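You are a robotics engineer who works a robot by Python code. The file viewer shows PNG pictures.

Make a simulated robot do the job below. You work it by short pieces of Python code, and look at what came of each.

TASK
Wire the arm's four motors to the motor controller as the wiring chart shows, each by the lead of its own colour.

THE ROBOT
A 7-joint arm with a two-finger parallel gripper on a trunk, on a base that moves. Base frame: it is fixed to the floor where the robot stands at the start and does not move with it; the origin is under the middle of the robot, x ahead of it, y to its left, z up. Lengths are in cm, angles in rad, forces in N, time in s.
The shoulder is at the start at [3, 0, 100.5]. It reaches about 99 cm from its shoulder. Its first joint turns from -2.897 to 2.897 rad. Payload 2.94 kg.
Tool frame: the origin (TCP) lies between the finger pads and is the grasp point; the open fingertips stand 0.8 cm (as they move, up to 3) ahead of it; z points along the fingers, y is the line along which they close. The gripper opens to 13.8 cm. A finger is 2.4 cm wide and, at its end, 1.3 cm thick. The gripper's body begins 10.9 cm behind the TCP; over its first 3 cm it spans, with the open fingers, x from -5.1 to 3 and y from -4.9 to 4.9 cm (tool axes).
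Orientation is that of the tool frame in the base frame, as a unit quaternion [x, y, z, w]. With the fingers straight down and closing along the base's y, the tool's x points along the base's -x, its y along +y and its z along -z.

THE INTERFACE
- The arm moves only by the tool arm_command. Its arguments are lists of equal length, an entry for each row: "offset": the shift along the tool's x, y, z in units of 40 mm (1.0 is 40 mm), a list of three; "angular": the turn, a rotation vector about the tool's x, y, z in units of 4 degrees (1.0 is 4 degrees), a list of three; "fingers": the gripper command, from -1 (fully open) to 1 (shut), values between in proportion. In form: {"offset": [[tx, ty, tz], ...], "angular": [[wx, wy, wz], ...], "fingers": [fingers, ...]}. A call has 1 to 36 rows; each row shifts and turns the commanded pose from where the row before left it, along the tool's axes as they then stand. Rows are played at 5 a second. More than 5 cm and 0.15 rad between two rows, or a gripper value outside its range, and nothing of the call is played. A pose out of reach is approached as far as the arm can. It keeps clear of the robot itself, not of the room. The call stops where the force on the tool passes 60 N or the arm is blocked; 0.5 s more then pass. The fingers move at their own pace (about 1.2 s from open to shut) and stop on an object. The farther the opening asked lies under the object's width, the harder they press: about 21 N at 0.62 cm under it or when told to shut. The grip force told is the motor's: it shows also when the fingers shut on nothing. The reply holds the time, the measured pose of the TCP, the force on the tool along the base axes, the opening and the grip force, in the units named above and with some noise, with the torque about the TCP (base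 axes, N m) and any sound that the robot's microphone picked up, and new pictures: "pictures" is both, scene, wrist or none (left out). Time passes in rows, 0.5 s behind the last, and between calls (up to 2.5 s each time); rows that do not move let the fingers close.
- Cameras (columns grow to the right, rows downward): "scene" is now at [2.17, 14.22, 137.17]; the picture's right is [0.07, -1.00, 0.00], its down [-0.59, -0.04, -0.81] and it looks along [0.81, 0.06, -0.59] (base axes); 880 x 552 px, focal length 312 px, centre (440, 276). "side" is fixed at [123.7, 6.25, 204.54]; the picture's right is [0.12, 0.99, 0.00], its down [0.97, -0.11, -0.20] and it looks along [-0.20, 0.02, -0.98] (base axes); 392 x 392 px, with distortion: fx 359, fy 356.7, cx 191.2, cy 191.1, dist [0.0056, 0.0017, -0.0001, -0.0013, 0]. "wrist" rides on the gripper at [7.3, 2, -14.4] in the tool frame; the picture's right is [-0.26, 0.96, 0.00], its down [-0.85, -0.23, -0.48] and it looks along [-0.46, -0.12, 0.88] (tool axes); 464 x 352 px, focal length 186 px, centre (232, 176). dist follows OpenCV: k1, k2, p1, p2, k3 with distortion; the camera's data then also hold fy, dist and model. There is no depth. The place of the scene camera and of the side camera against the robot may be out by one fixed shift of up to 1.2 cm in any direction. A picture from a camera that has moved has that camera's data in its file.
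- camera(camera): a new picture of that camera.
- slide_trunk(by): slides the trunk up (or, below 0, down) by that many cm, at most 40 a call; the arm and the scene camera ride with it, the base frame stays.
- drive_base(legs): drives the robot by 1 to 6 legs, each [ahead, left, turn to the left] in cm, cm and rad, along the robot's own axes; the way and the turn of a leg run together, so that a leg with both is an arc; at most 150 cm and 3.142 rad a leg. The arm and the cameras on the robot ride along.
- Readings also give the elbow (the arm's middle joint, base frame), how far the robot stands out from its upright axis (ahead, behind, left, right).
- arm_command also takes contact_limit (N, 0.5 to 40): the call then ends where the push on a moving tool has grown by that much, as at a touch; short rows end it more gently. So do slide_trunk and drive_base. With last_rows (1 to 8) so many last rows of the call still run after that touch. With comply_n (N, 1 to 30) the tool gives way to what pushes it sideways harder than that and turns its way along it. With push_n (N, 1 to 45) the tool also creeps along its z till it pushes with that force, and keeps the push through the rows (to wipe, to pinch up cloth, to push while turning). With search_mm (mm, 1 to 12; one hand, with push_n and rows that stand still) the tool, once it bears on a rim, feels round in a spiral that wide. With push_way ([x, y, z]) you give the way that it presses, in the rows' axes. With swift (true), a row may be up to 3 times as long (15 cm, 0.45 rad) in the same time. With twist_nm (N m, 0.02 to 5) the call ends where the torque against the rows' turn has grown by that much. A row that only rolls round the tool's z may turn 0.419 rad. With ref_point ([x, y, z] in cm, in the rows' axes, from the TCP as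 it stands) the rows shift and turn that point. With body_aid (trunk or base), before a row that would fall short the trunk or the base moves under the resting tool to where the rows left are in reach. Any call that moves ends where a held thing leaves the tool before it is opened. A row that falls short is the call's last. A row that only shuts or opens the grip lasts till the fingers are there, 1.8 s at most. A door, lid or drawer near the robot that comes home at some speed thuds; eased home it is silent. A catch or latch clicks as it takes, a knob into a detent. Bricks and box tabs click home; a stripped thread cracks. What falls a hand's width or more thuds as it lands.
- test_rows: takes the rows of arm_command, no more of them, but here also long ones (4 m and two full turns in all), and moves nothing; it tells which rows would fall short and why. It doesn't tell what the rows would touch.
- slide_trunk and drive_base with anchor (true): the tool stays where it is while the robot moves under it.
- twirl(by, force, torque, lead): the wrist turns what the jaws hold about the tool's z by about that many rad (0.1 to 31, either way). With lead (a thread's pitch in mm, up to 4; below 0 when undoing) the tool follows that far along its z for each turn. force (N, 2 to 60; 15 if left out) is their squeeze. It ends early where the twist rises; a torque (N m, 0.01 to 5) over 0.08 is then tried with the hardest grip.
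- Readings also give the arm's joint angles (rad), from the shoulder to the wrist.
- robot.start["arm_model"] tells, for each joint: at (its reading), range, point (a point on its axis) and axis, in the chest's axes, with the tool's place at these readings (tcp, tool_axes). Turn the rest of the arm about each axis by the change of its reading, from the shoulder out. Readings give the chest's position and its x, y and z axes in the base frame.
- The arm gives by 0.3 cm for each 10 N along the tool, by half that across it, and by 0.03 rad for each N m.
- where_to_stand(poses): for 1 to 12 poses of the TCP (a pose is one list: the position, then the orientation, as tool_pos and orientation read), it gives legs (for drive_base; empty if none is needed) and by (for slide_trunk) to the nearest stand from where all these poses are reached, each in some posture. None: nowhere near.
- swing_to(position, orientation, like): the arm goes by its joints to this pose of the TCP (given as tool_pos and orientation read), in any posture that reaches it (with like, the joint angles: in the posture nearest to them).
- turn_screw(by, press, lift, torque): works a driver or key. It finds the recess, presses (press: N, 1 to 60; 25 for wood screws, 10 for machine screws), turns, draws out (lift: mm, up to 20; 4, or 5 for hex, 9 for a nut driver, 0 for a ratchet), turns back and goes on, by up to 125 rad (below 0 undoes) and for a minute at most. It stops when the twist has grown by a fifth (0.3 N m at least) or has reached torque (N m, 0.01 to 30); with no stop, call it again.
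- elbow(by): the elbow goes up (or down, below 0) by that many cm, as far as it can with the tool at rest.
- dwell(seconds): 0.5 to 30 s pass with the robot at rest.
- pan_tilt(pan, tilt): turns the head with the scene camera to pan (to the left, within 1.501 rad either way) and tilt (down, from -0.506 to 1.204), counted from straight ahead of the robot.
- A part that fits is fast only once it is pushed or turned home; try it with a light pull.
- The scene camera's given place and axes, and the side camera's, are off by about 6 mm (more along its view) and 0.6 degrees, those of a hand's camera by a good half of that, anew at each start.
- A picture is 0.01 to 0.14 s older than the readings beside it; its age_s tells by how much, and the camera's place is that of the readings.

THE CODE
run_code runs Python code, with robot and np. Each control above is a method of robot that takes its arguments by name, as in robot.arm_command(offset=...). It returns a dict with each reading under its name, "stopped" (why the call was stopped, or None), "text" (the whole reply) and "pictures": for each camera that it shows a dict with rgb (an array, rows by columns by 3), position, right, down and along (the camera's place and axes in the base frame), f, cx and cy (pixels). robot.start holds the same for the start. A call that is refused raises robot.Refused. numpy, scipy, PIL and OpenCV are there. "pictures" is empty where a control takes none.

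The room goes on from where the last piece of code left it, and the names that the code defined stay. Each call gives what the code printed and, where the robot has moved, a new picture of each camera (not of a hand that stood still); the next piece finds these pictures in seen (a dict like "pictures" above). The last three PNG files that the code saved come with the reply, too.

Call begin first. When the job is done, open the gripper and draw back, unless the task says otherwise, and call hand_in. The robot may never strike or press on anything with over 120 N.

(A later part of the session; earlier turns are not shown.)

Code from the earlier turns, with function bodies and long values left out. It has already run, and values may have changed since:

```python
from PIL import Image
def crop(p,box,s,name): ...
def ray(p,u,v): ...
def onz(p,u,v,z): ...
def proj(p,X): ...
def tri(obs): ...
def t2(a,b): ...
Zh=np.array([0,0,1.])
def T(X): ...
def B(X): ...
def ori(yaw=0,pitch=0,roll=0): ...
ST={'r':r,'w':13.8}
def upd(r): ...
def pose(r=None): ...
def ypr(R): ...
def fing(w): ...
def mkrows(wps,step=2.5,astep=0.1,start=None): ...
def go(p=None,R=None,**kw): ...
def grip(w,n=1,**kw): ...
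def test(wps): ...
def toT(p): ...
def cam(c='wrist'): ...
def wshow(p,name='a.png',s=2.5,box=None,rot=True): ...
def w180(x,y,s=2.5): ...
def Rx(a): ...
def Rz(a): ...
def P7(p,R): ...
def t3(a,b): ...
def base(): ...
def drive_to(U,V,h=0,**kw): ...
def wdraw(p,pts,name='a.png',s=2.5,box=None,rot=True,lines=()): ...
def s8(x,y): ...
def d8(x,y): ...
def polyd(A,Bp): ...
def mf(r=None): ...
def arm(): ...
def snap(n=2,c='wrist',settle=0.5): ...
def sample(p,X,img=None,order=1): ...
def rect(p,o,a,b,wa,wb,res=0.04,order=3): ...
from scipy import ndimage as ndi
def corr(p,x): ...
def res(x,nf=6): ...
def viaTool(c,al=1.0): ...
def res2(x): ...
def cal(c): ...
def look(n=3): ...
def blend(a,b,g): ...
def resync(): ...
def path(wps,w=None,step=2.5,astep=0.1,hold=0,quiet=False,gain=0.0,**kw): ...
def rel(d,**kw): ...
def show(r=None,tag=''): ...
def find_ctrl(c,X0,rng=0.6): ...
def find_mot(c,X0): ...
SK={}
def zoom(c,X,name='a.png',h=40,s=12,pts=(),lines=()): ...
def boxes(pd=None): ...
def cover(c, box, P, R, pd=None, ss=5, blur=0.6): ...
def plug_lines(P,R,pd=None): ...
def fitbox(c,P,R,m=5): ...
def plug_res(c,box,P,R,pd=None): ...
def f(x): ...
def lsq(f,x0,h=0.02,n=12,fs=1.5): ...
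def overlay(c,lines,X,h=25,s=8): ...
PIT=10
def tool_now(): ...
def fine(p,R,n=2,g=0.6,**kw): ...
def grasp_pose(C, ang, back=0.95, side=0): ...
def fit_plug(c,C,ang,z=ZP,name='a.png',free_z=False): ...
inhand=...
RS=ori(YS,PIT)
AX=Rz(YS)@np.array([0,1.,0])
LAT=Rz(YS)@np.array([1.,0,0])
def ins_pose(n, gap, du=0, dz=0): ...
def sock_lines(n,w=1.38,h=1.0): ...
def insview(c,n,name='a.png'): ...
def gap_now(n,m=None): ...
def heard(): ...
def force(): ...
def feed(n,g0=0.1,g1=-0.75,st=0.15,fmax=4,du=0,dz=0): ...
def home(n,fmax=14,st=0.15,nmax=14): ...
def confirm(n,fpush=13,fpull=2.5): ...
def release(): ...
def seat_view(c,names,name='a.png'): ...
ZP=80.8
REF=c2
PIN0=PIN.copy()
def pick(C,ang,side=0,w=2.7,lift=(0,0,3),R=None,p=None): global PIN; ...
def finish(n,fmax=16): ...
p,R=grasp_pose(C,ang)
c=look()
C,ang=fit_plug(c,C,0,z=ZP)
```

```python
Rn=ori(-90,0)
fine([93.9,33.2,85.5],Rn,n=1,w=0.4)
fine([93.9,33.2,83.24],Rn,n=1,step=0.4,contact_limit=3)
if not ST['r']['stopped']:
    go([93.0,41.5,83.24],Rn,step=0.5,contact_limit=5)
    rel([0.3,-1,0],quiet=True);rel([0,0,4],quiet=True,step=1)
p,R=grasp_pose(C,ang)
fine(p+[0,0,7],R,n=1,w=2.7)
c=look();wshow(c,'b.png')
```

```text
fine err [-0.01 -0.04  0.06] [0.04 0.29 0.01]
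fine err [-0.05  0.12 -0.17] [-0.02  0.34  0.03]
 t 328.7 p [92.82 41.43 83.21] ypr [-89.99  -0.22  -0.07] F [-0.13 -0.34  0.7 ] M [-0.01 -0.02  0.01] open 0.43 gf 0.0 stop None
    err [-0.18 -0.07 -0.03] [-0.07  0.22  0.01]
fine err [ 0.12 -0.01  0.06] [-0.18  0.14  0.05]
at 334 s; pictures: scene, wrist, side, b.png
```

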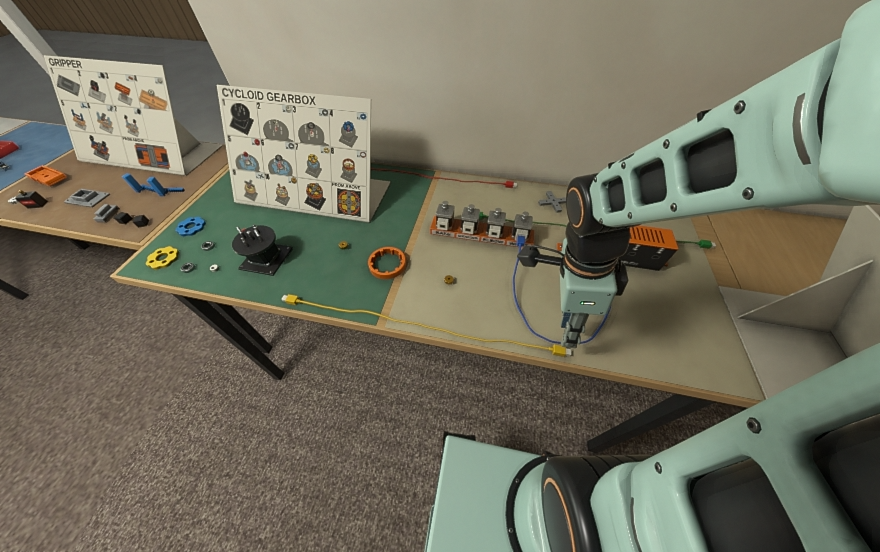

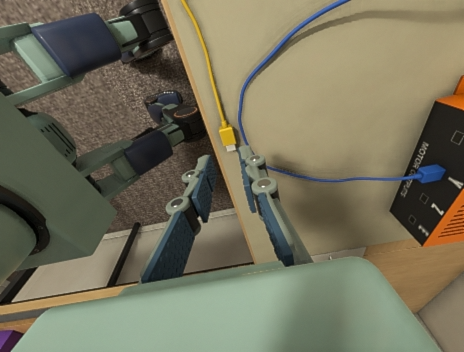

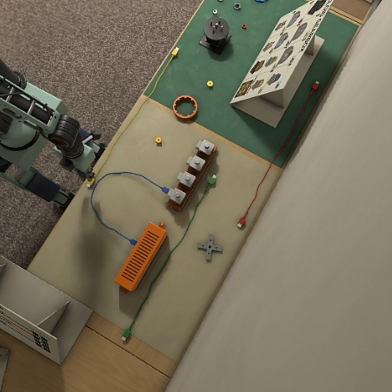

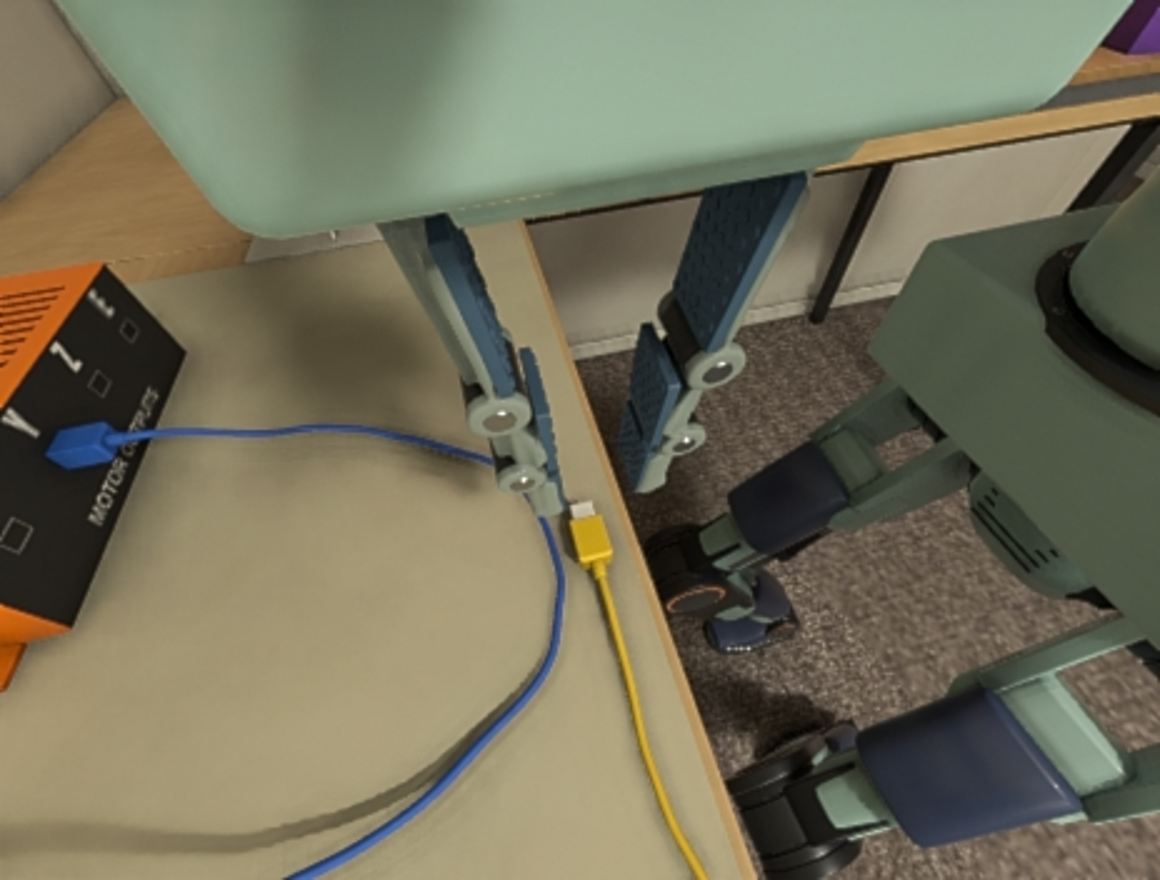

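```python
C,ang=fit_plug(c,C,0,z=ZP,name=None)
p,R=grasp_pose(C,ang,side=-0.05)
a=np.array([np.cos(np.radians(ang)),np.sin(np.radians(ang)),0])
fine(p+a*6+[0,0,2],R,n=1,w=2.6)
fine(p+a*6,R,n=1,step=0.4,contact_limit=3)
if not ST['r']['stopped']:
    fine(p,R,n=1,step=0.4,contact_limit=3)
c=look();wshow(c,'b.png',s=6,box=(160,90,310,230))
```

```text
plug [88.81 33.19 80.8 ] -0.4
fine err [ 0.01 -0.01 -0.05] [ 0.27 -0.13  0.25]
fine err [-0.06 -0.06  0.11] [-0.26  0.1  -0.25]
 t 344.4 p [87.84 33.1  83.56] ypr [-90.49   9.94  -0.11] F [ 0.55 -0.59  0.2 ] M [0.05 0.01 0.02] open 2.6 gf 0.2 stop stopped in row 1: the force on the tool changed by as much as was asked; the commanded pose now lies on the row's line, as far along as the tool got
    err [-0.02 -0.04  0.13] [-0.1   0.06 -0.13]
fine err [0.03 0.04 0.12] [-0.08  0.06 -0.16]
at 345 s; pictures: scene, wrist, side, b.png
```

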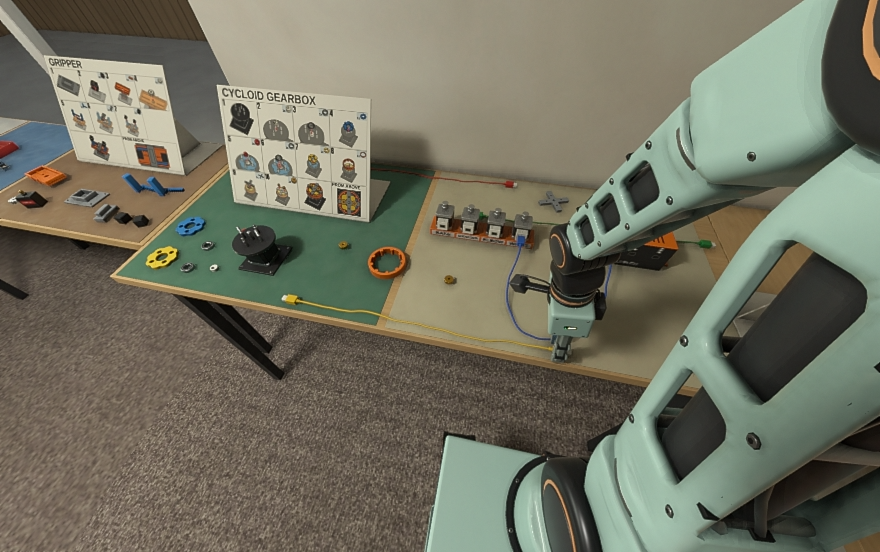

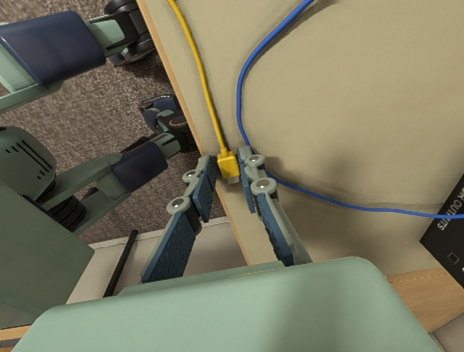

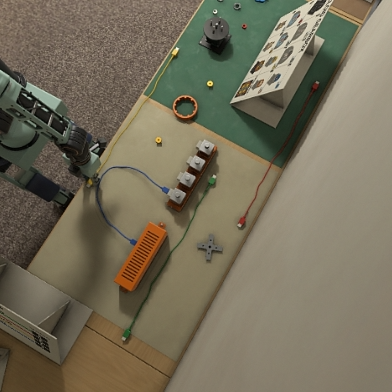

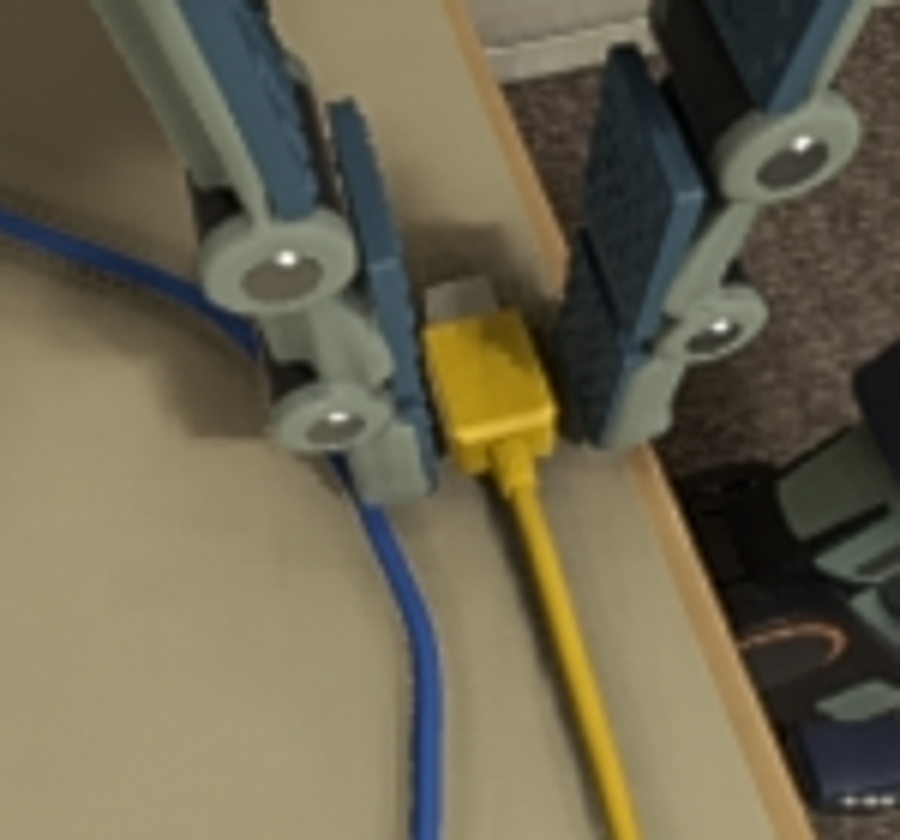

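```python
grip(2.0,n=3)
go(p+[0,0,0.15],R,quiet=True)
m=fine(p,R,n=1,step=0.3,contact_limit=4)
c0=look();grip(0,n=4);c1=look();print('tool at grasp',c1['tool'][0])
rel([0.5,0,3.5],step=0.6)
c2=look();PIN=PIN0.copy()
ims=[overlay(c,plug_lines(*inhand(c)),inhand(c)[0],h=25,s=12) for c in(c0,c2,REF)]
Image.fromarray(np.hstack(ims)).save('a.png')
```

```text
t 346.4 p [87.84 33.1  83.55] ypr [-90.49   9.94  -0.11] Fm [0.12 0.21 0.19] M [-0.   -0.01  0.02] open 1.99 gf 0.0 stop None
fine err [-0.02  0.01 -0.05] [-0.1   0.05 -0.16]
 t 350.9 p [87.81 33.17 83.39] ypr [-90.12   9.94  -0.14] Fm [ 0.14  0.27 -0.06] M [0.01 0.01 0.  ] open 1.7 gf 21.2 stop None
tool at grasp [87.88 33.17 83.46]
 t 353.1 p [88.32 33.05 86.97] ypr [-90.12   9.94  -0.14] F [-0.32 -0.24 -0.3 ] M [0.01 0.01 0.02] open 1.7 gf 20.8 stop None
    err [-0.05 -0.09  0.04] [-0.13  0.06  0.23]
at 354 s; pictures: scene, wrist, side, a.png
```

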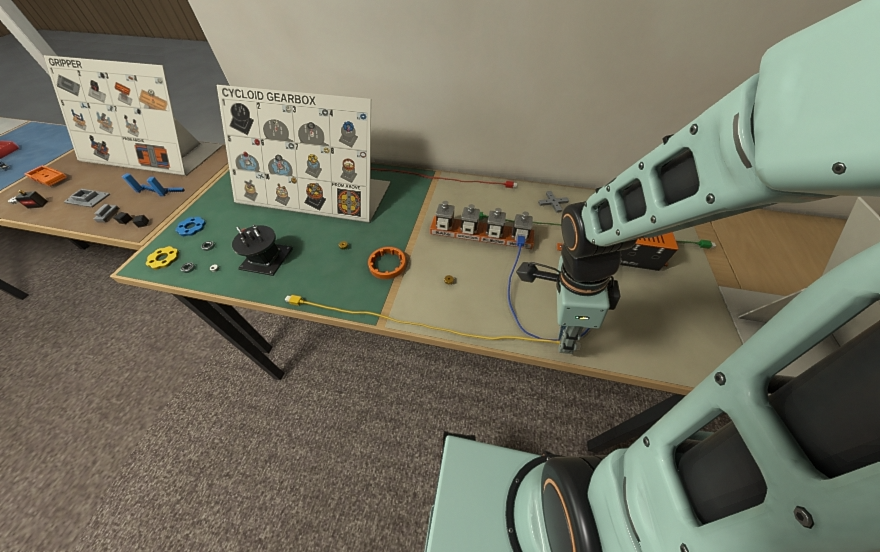

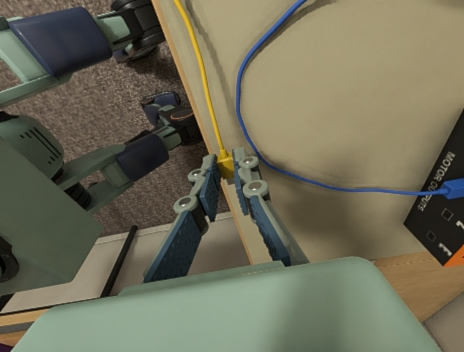

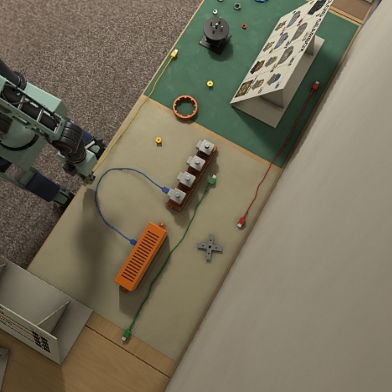

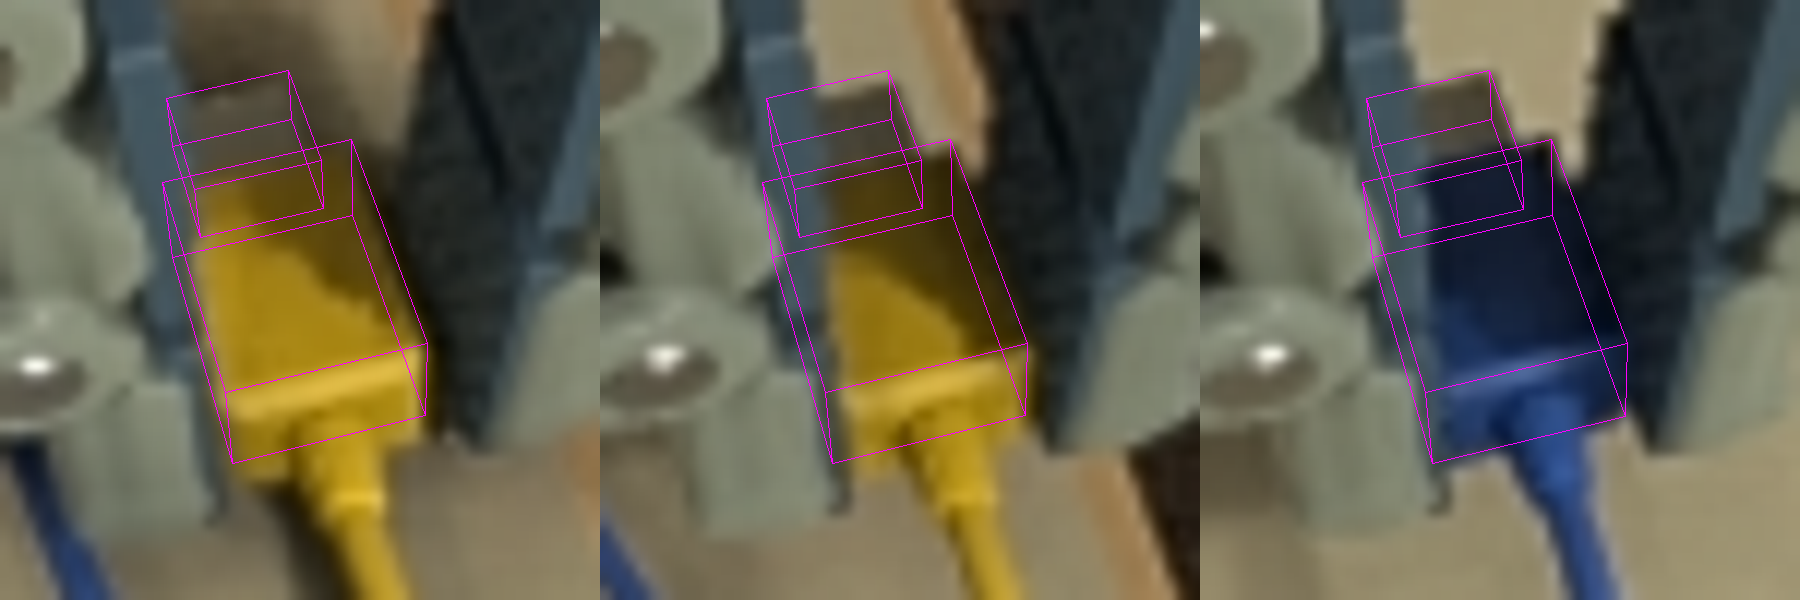

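```python
PIN1=PIN0+[0.02,0,0.1]+RS.T@(LAT*0.04-AX*0.05);PIN=PIN1.copy();print(PIN)
path([([94,38,93],ori(-80,PIT)),([109,50,93],ori(-68,PIT))],step=1.0,astep=0.07)
Da=cam('side');Sa=cam('scene')
path([([110.2,53,89],RS)],step=1.0,astep=0.07)
fine(ins_pose('E',1.2),RS,n=1,step=0.6)
arm()
c=look();insview(c,'E');crop(Da,(50,30,250,280),4,'b.png')
```

```text
[-0.49 -0.04  2.98]
 t 359.9 p [108.92  49.89  93.1 ] ypr [-68.32  10.15   0.24] F [ 0.79  0.95 -0.7 ] M [-0.01  0.01  0.02] open 1.7 gf 20.7 stop None
    err [-0.08 -0.11  0.1 ] [ 0.27 -0.05 -0.28]
 t 363.8 p [110.17  52.93  89.09] ypr [-0.54  9.95 -0.13] F [-0.05  0.58 -0.3 ] M [0.   0.01 0.  ] open 1.7 gf 21.3 stop None
    err [-0.03 -0.07  0.09] [-0.05 -0.13  0.19]
fine err [ 0.1  -0.05  0.08] [ 0.09 -0.25  0.04]
q [0.539, 0.541, 0.068, 1.702, 0.061, 0.742, -0.513] elbow [ 96.85  23.57 133.52] chest [ 86.14   1.94 104.13]
at 367 s; pictures: scene, wrist, side, a.png, b.png
```

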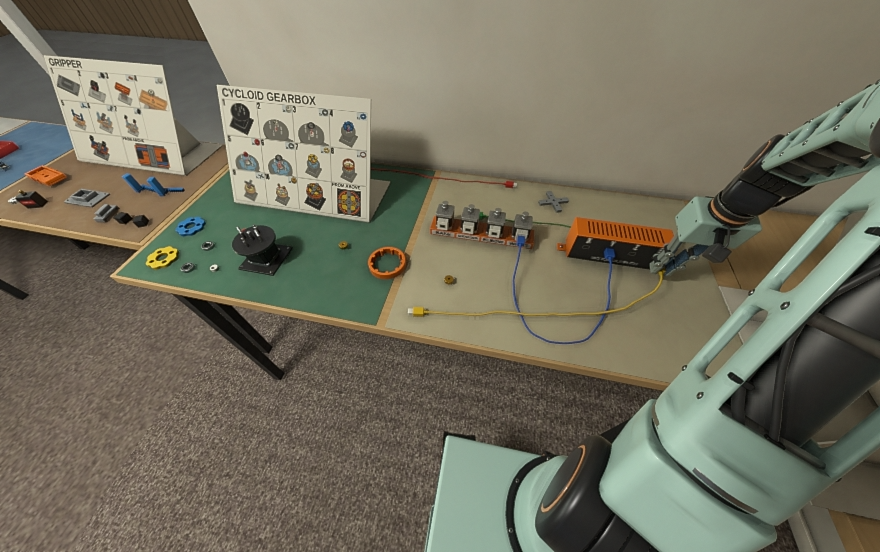

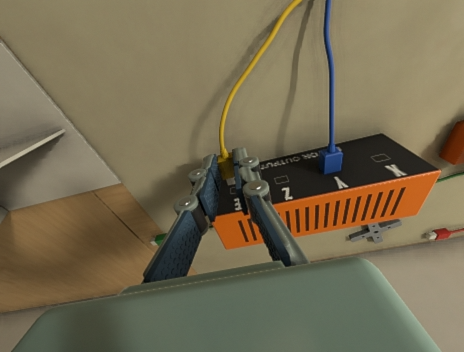

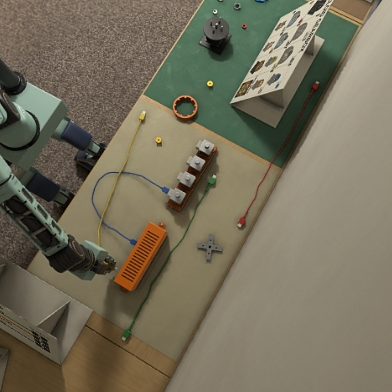

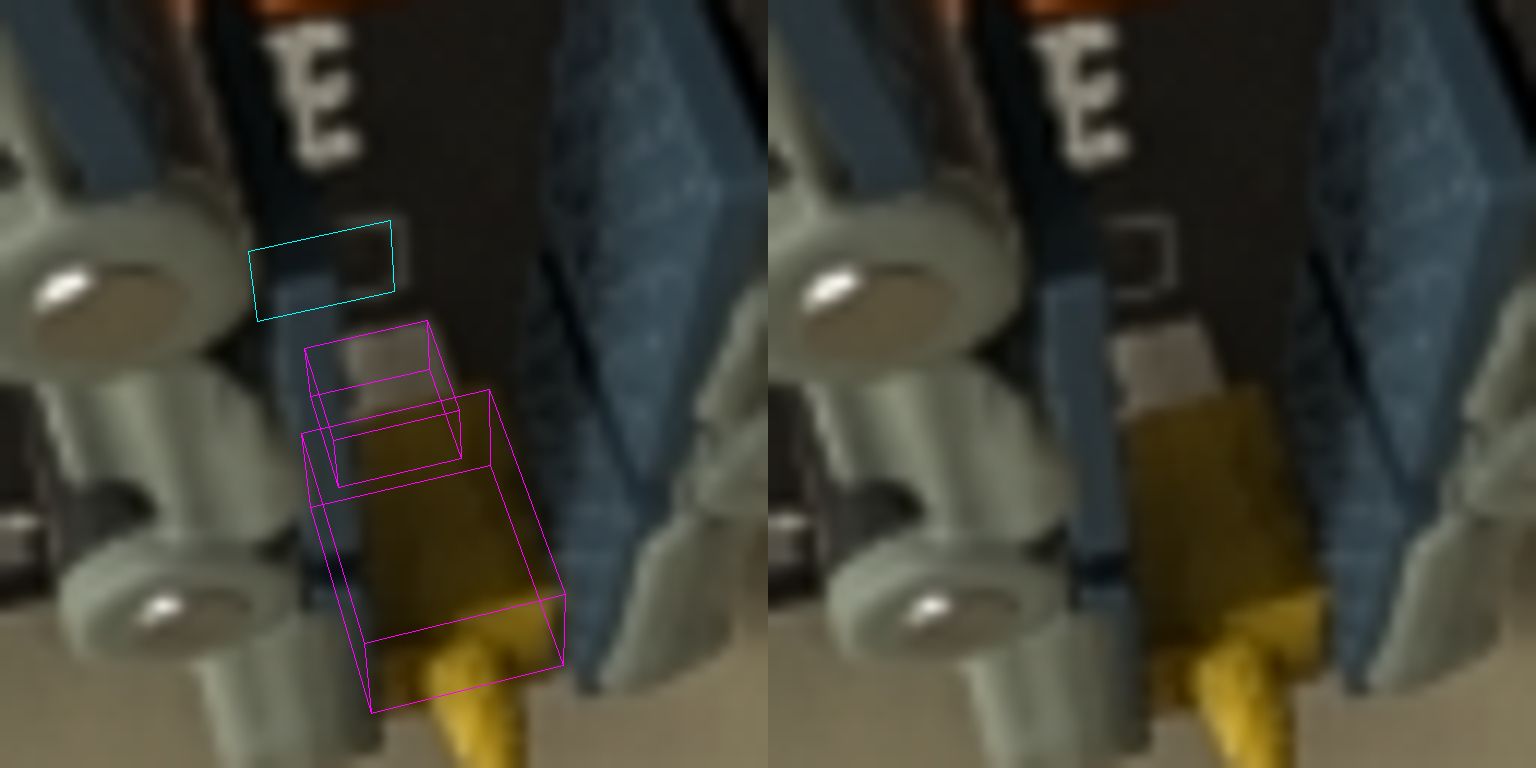

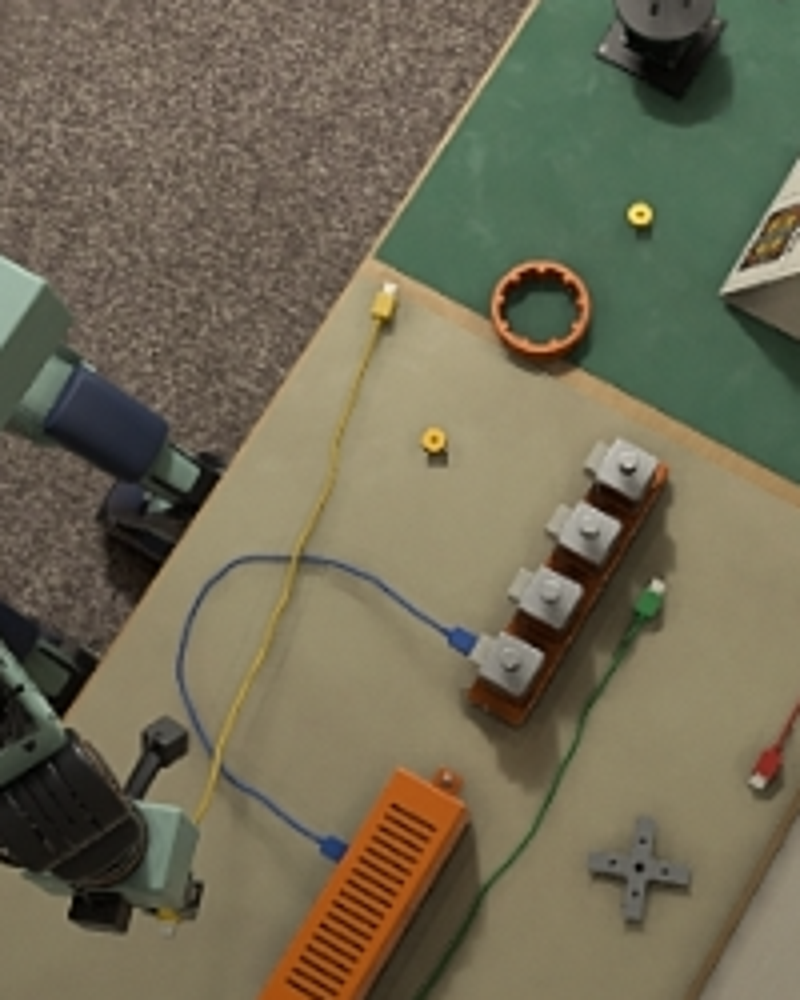

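```python
SK['E']=SK['E']+LAT*0.05
def enter(n):
    m=fine(ins_pose(n,0.5),RS,n=2,step=0.4,contact_limit=4);print(gap_now(n,m))
    feed(n,g0=0.25,g1=-0.6)
    c=look();insview(c,n,'b.png');g=gap_now(n,c['tool']);print(g);return g
g=enter('E')
if g[1]<-0.25: finish('E')
```

```text
fine err [ 0.04 -0.04  0.13] [-0.02  0.3   0.11]
[0.02 0.54 0.13]
0.25 [-0.07  0.24 -0.12] [-0.29 -0.2  -0.13] [ 0.    0.   -0.04] 1.7 []
0.1 [0.01 0.14 0.07] [-0.31  0.48 -0.21] [ 0.   -0.02 -0.01] 1.7 []
-0.05 [ 0.06 -0.13  0.12] [-0.17 -0.01 -0.2 ] [ 0.01 -0.02  0.  ] 1.7 []
-0.2 [-0.02 -0.32 -0.03] [ 0.21 -1.04 -2.3 ] [-0.08  0.01 -0.02] 1.7 []
-0.35 [ 0.03 -0.33 -0.01] [-0.83 -2.35 -2.58] [-0.13 -0.02  0.  ] 1.7 []
-0.5 [-0.03 -0.44 -0.2 ] [ 0.16 -2.87 -2.71] [-0.17  0.01  0.  ] 1.7 []
[-0.09 -0.4  -0.06]
0 [-0.01 -0.54 -0.14] [-0.55 -4.36 -1.76] [-0.2   0.02 -0.01] 1.7 []
1 [-0.01 -0.59 -0.15] [ 0.3  -5.7  -0.37] [-0.12 -0.02 -0.01] 1.7 []
2 [ 0.07 -0.67 -0.11] [ 0.07 -7.48  0.57] [-0.16  0.03 -0.03] 1.7 []
3 [ 0.06 -0.69 -0.12] [-0.79 -8.82  1.25] [-0.19  0.04  0.04] 1.7 []
4 [-0.13 -0.82 -0.15] [ -0.84 -11.81   1.06] [-0.29  0.02  0.03] 1.7 []
5 [ 0.03 -1.01 -0.19] [-0.56 -9.53  0.77] [-0.2   0.05  0.  ] 1.7 ['heard: snap']
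push [ 0.   -1.13 -0.07] [-0.62 -9.14  0.56] []
push [ 0.   -1.15 -0.07] [ -0.7  -10.33   1.2 ] []
push [ 0.   -1.15 -0.07] [ -0.71 -10.91   0.79] []
push [ 0.01 -1.16 -0.07] [ -0.85 -14.46   1.18] []
pull [ 0.01 -1.17 -0.06] [-0.67 -9.69  0.36] []
pull [ 0.01 -1.16 -0.07] [-0.07 -7.16 -0.15] []
pull [-0.   -1.17 -0.06] [ 1.02 -3.45 -1.12] []
pull [ 0.   -1.17 -0.06] [ 0.43 -1.33 -2.54] []
pull [ 0.   -1.17 -0.06] [-0.27  1.94 -3.11] []
pull [ 0.01 -1.16 -0.07] [-0.76  4.4  -1.57] []
rest [ 0.01 -1.16 -0.06] [ 1.17  1.4  -0.31]
 t 392.8 p [110.11  57.27  87.39] ypr [-0.9  10.21 -0.1 ] Fm [0.59 0.39 0.03] M [-0.01 -0.04  0.02] open 2.72 gf 0.1 stop None
at 396 s; pictures: scene, wrist, side, b.png, a.png
```

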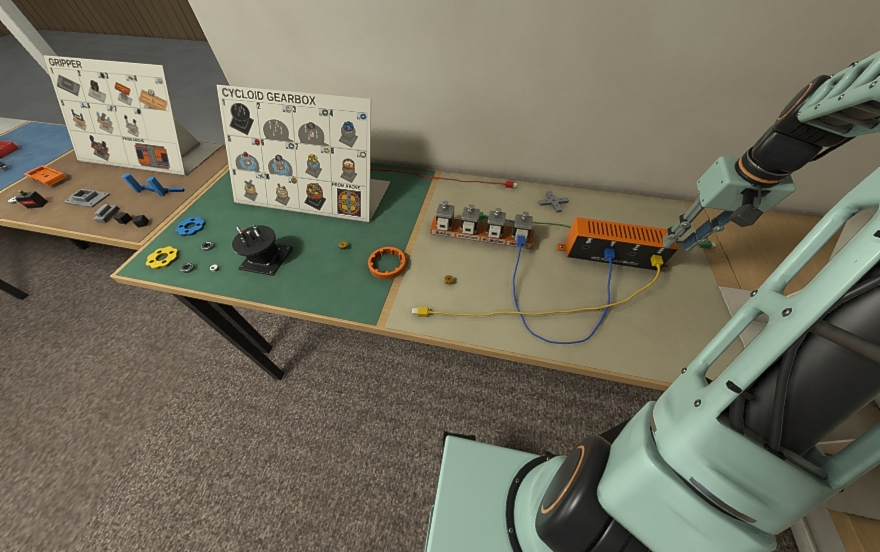

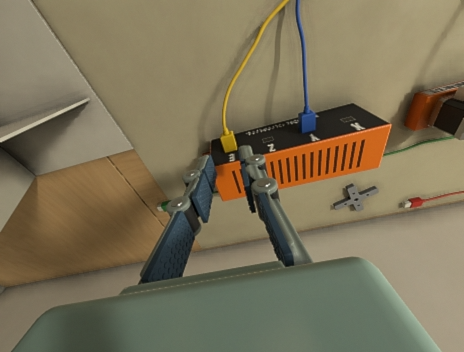

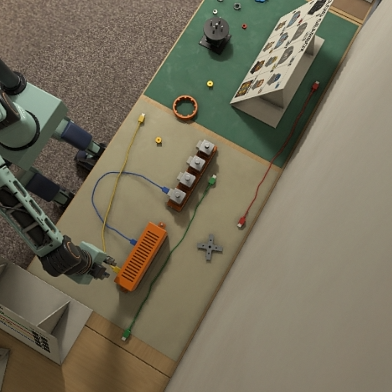

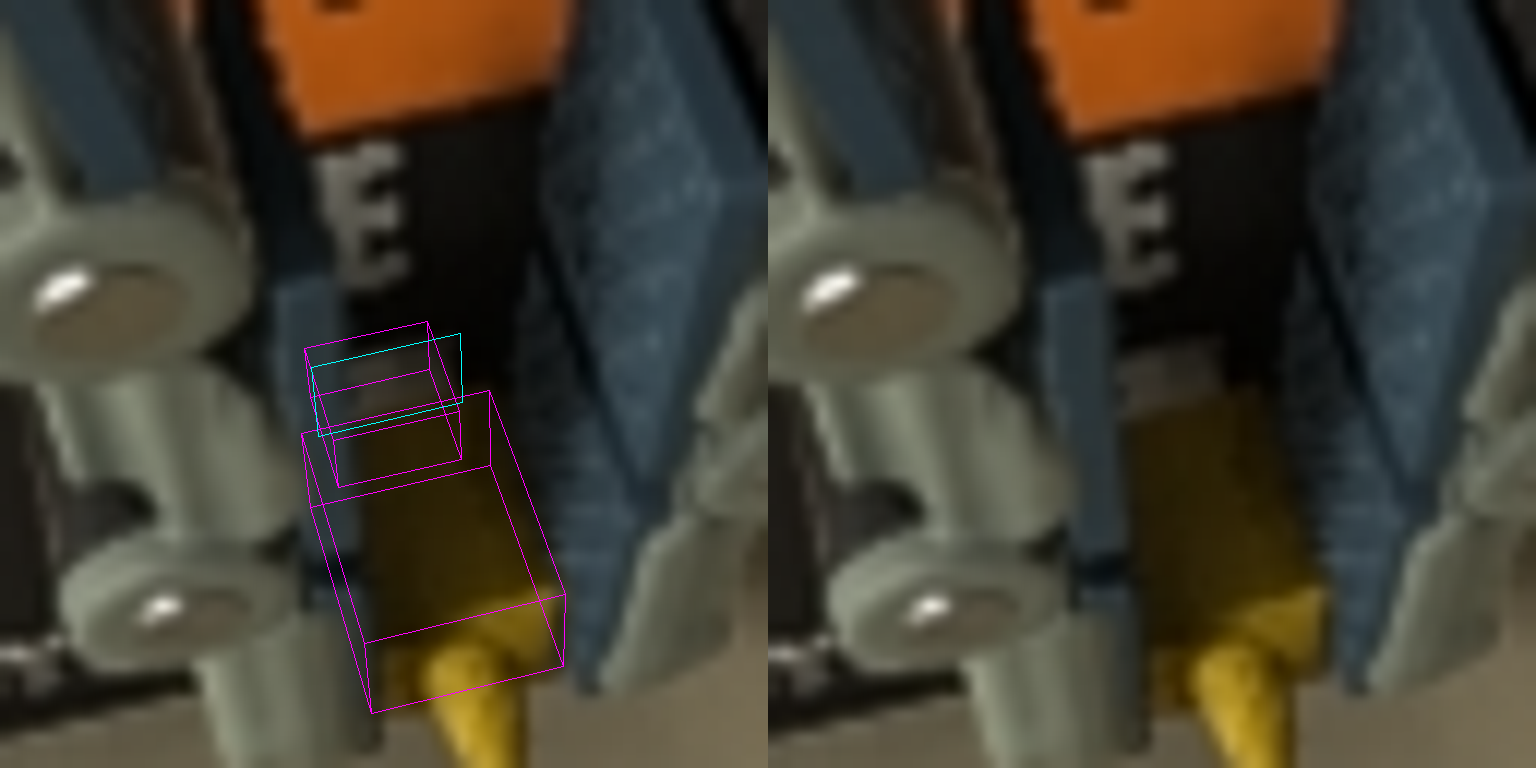

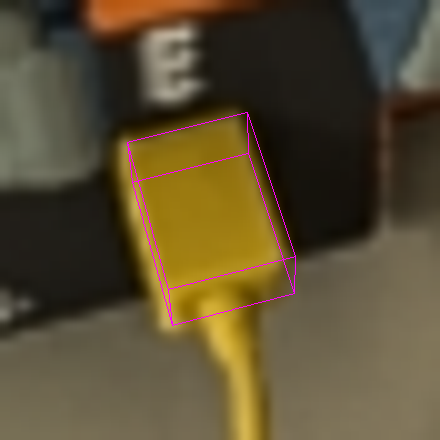

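```python
Ds=cam('side');C=onz(Ds,141.3,119,81.2)+[0.4,0.4,0];ang=197;print(C)
p,R=grasp_pose(C,ang)
wps=[([95,50,98],ori(20,PIT)),(p+[0,0,12],R)]
test(wps+[(p,R)])
path(wps);fine(p+[0,0,7],R,n=1);arm()
c=look();wshow(c,'b.png')
def auto_plug(c,C,col,rad=4):
    # centroid of the plug body's colour near C (opened to drop the cable)
    o=np.array([C[0]-rad,C[1]+rad,81.3]);im=rect(c,o,[1,0,0],[0,-1,0],2*rad,2*rad,0.05).astype(float)
    r,g,b=im[...,0],im[...,1],im[...,2]
    m={'y':(b<0.4*g)&(r>g),'r':(r>2*g),'g':(g>1.6*r)&(g>1.5*b),'b':(b>1.5*r)}[col]
    m=ndi.binary_opening(m,np.ones((17,17)));cy,cx=ndi.center_of_mass(m)
    return o+[cx*.05,-cy*.05,0]
C=auto_plug(c,C,'y');C,ang=fit_plug(c,C,ang,z=ZP)
```

```text
[59.76 36.42 81.2 ]
every row is in reach
 t 401.0 p [60.71 36.6  95.56] ypr [106.98   9.94  -0.31] F [-0.21  0.46  0.2 ] M [-0.02 -0.03  0.01] open 2.72 gf 0.1 stop None
    err [ 0.04 -0.1   0.13] [ 0.31  0.03 -0.07]
fine err [-0.03  0.01 -0.  ] [ 0.26  0.17 -0.18]
q [-0.023, 0.262, 0.609, 2.105, 0.024, 0.761, -1.271] elbow [ 83.69  16.95 138.26] chest [ 86.18   2.07 104.31]
plug [59.77 36.57 80.8 ] 188.1
at 404 s; pictures: scene, wrist, side, b.png, a.png
```

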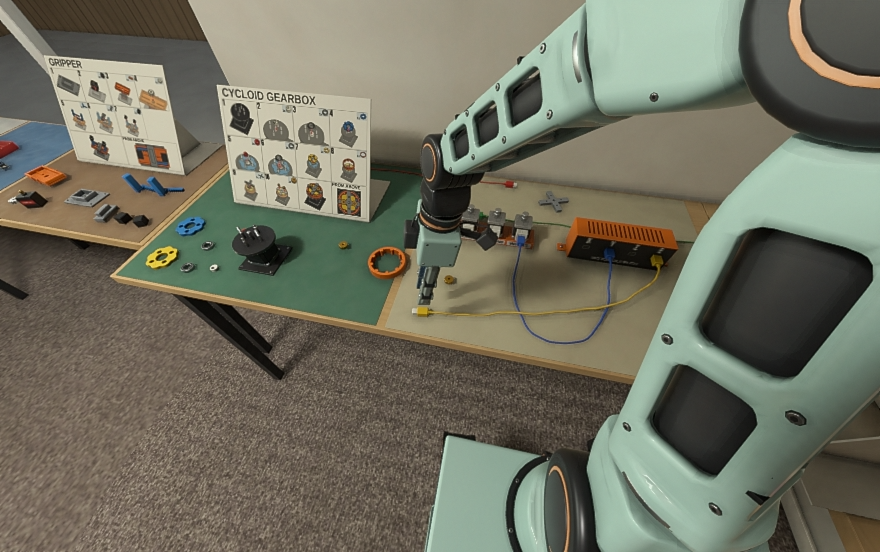

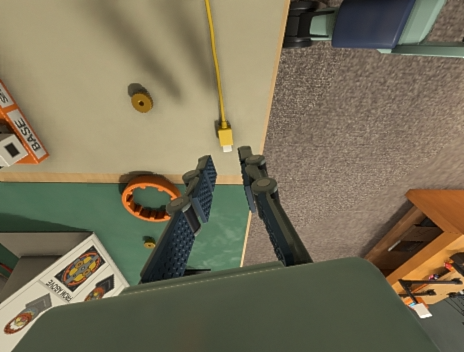

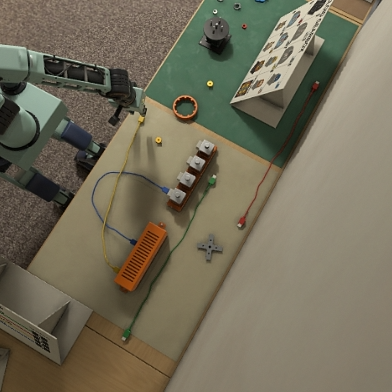

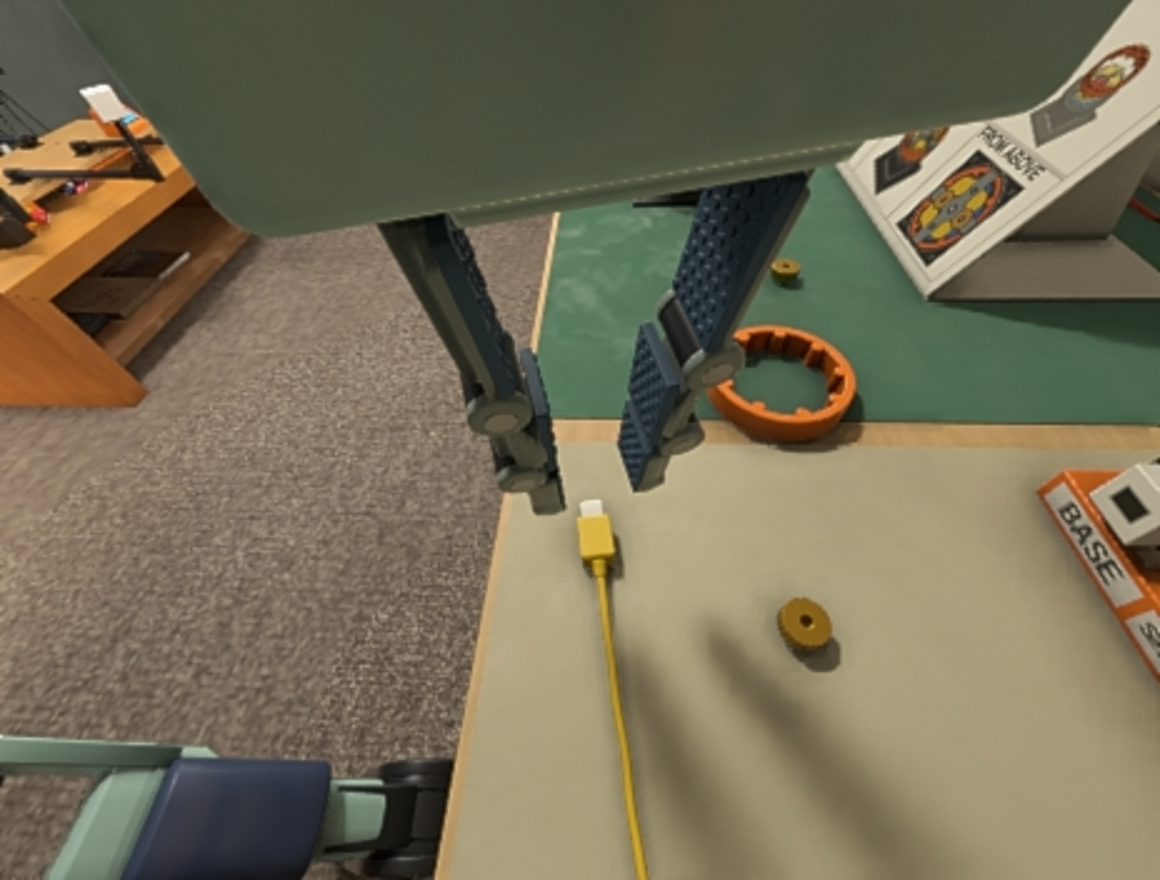

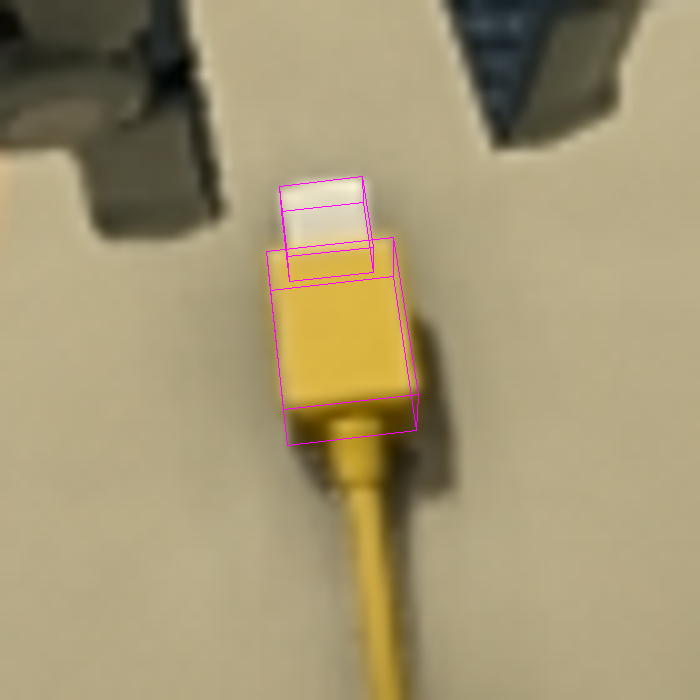

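```python
h=pick(C,ang,lift=(1.5,0.5,3.5))
if h is not None and 1.6<ST['r']['opening']<1.8:
    PIN=PIN1.copy()
    path([([68,42,95],ori(80,PIT)),([72.5,51,95],ori(25,PIT)),([72.6,53,90],RS)],step=1.0,astep=0.07)
    fine(ins_pose('ELBOW',1.2),RS,n=1,step=0.6)
    arm()
    c=look();insview(c,'ELBOW','b.png')
```

```text
fine err [-0.05  0.07 -0.01] [ 0.26 -0.29  0.04]
fine err [-0.01  0.06  0.01] [0.17 0.24 0.07]
 t 412.6 p [60.68 36.77 83.41] ypr [98.26 10.21 -0.2 ] Fm [ 0.03 -0.13  0.18] M [-0.02 -0.    0.01] open 1.92 gf 0.0 stop None
 t 414.0 p [60.68 36.77 83.4 ] ypr [98.26 10.21 -0.2 ] Fm [ 0.01  0.19 -0.13] M [ 0.01 -0.    0.03] open 1.69 gf 21.0 stop None
tool at grasp [60.7  36.78 83.45]
 t 416.4 p [62.02 37.2  86.89] ypr [98.26 10.21 -0.2 ] F [-0.95 -0.57 -0.8 ] M [-0.02 -0.03 -0.01] open 1.69 gf 21.2 stop None
    err [-0.19 -0.01 -0.04] [0.16 0.24 0.1 ]
 t 423.9 p [72.62 53.06 89.89] ypr [-0.63 10.16 -0.23] F [-0.08 -0.06  0.5 ] M [ 0.    0.05 -0.01] open 1.69 gf 21.1 stop None
    err [ 0.02  0.06 -0.11] [ 0.16 -0.22  0.08]
fine err [ 0.07  0.03 -0.1 ] [-0.32  0.17 -0.28]
q [-0.182, 0.473, 0.129, 1.826, -0.168, 0.691, 0.431] elbow [ 82.23  24.01 135.09] chest [ 86.18   2.07 104.31]
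at 428 s; pictures: scene, wrist, side, a.png, b.png
```

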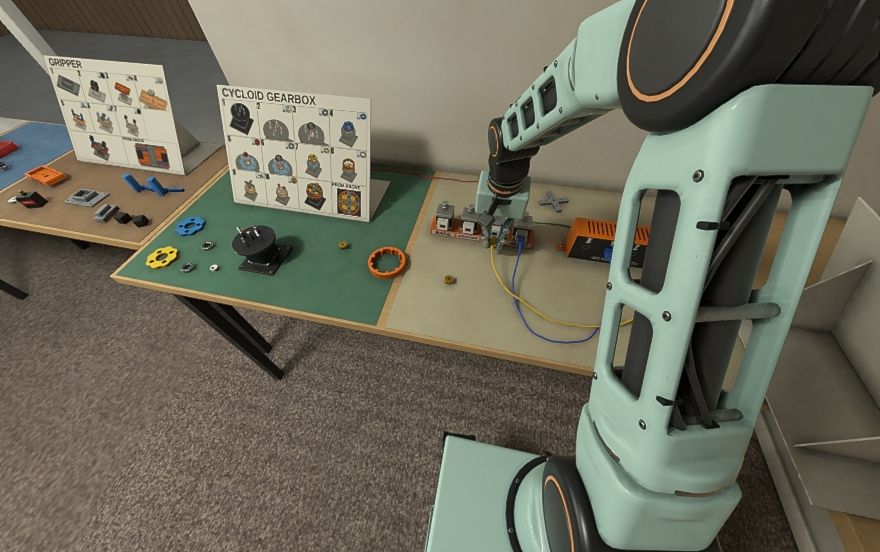

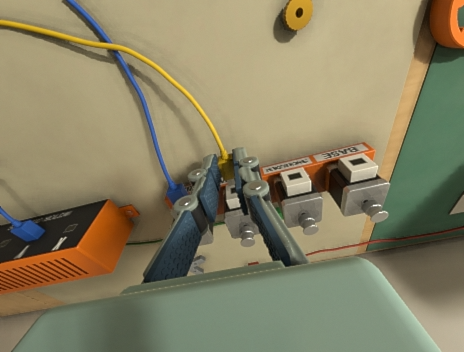

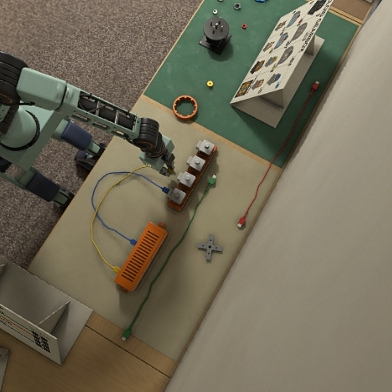

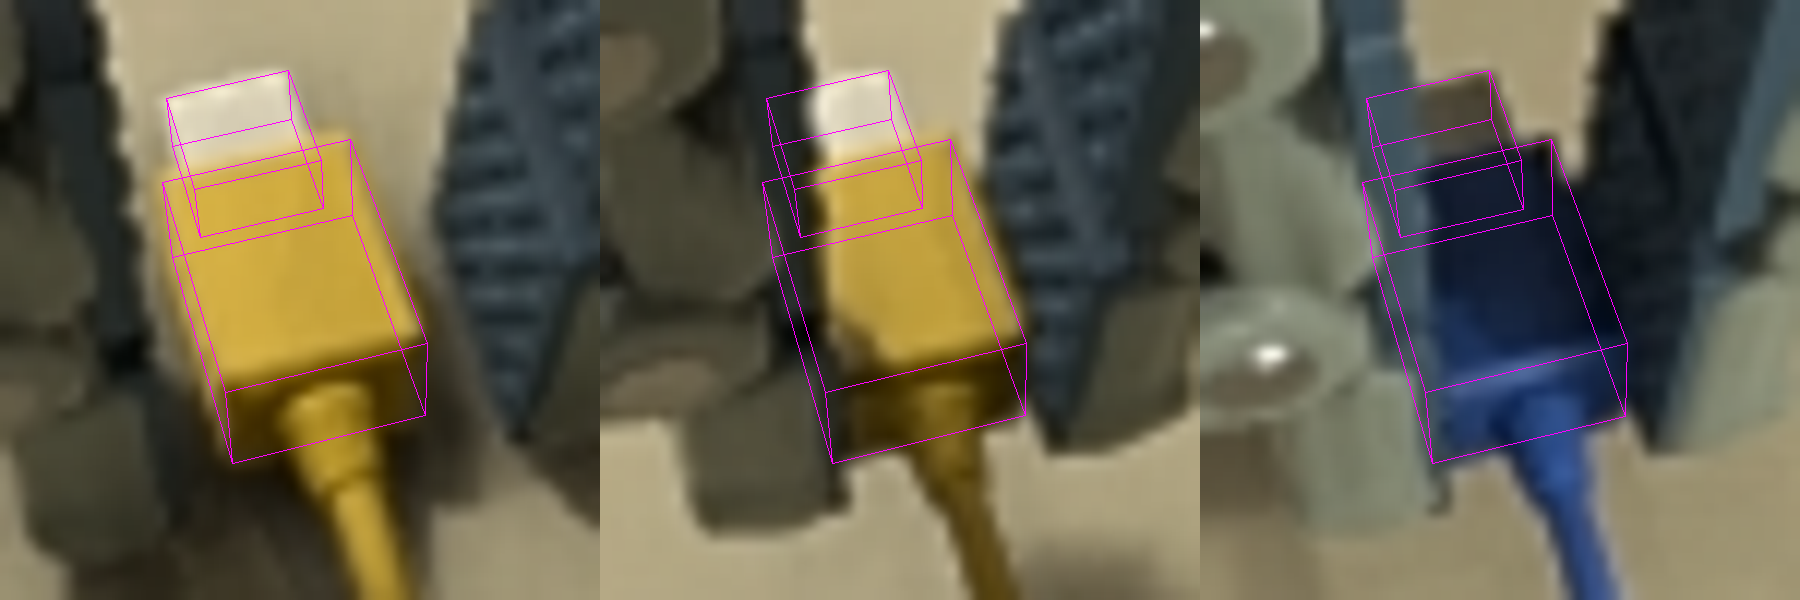

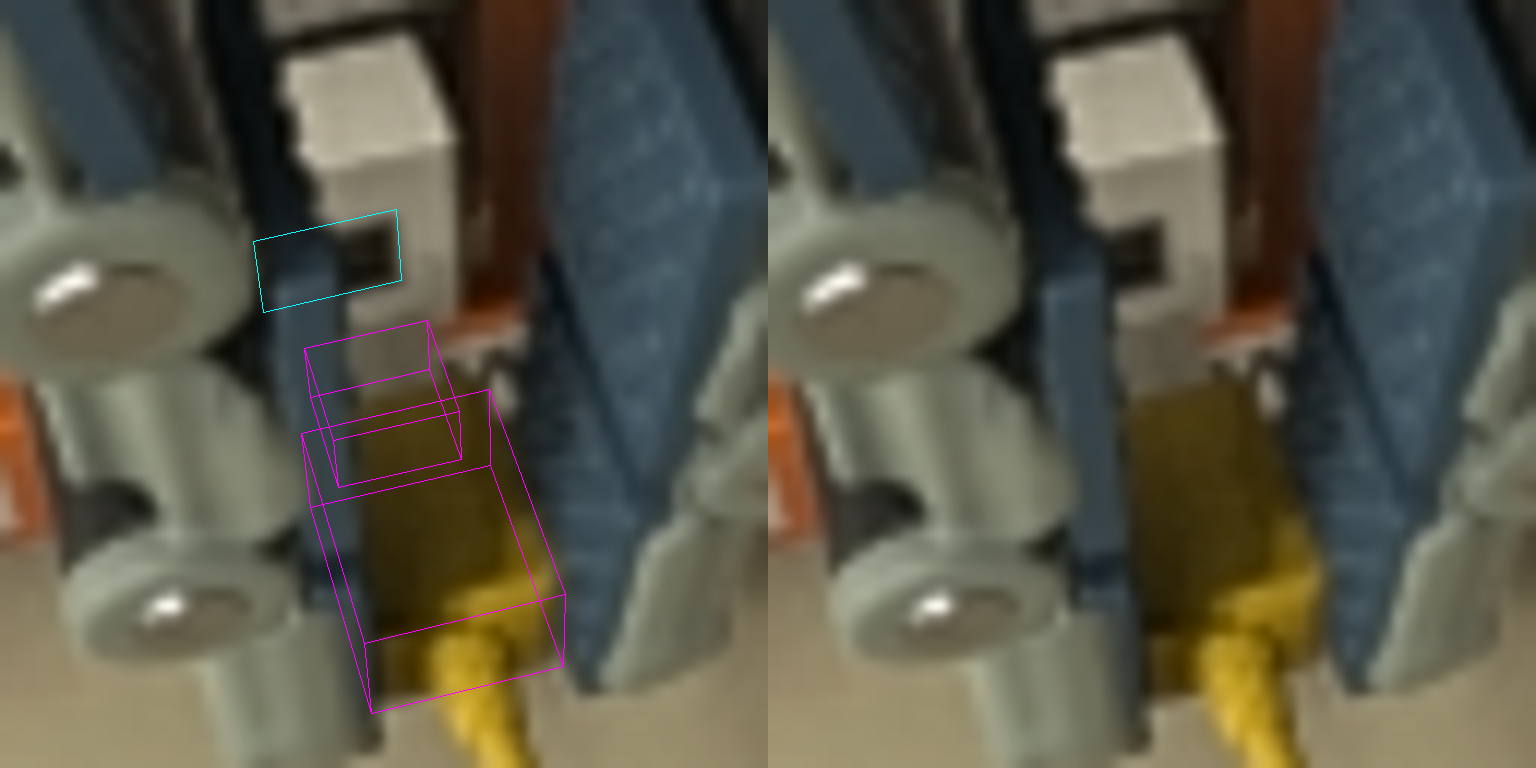

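```python
PIN=PIN1+RS.T@(AX*0.08+Zh*0.08)
g=enter('ELBOW')
if g[1]<-0.25: finish('ELBOW')
```

```text
fine err [ 0.03 -0.13 -0.06] [0.23 0.34 0.15]
[ 0.    0.62 -0.05]
0.25 [-0.01  0.4  -0.02] [-0.1   0.1  -0.17] [-0.02 -0.03 -0.01] 1.69 []
0.1 [-0.06  0.2   0.02] [ 0.12 -0.33 -0.07] [ 0.    0.03 -0.02] 1.69 []
-0.05 [-0.12  0.01 -0.03] [ 0.3  -0.24  0.  ] [ 0.02  0.01 -0.02] 1.69 []
-0.2 [-0.11 -0.07 -0.04] [-0.48 -0.42 -1.24] [-0.06  0.02  0.  ] 1.69 []
-0.35 [-0.1  -0.11 -0.06] [ 0.67 -3.43  0.65] [-0.07  0.01 -0.04] 1.69 []
-0.5 [ 0.12 -0.12 -0.12] [ 1.56 -5.87  1.19] [-0.08 -0.06  0.  ] 1.69 []
[ 0.05 -0.17 -0.08]
at 437 s; pictures: scene, wrist, side, b.png
```

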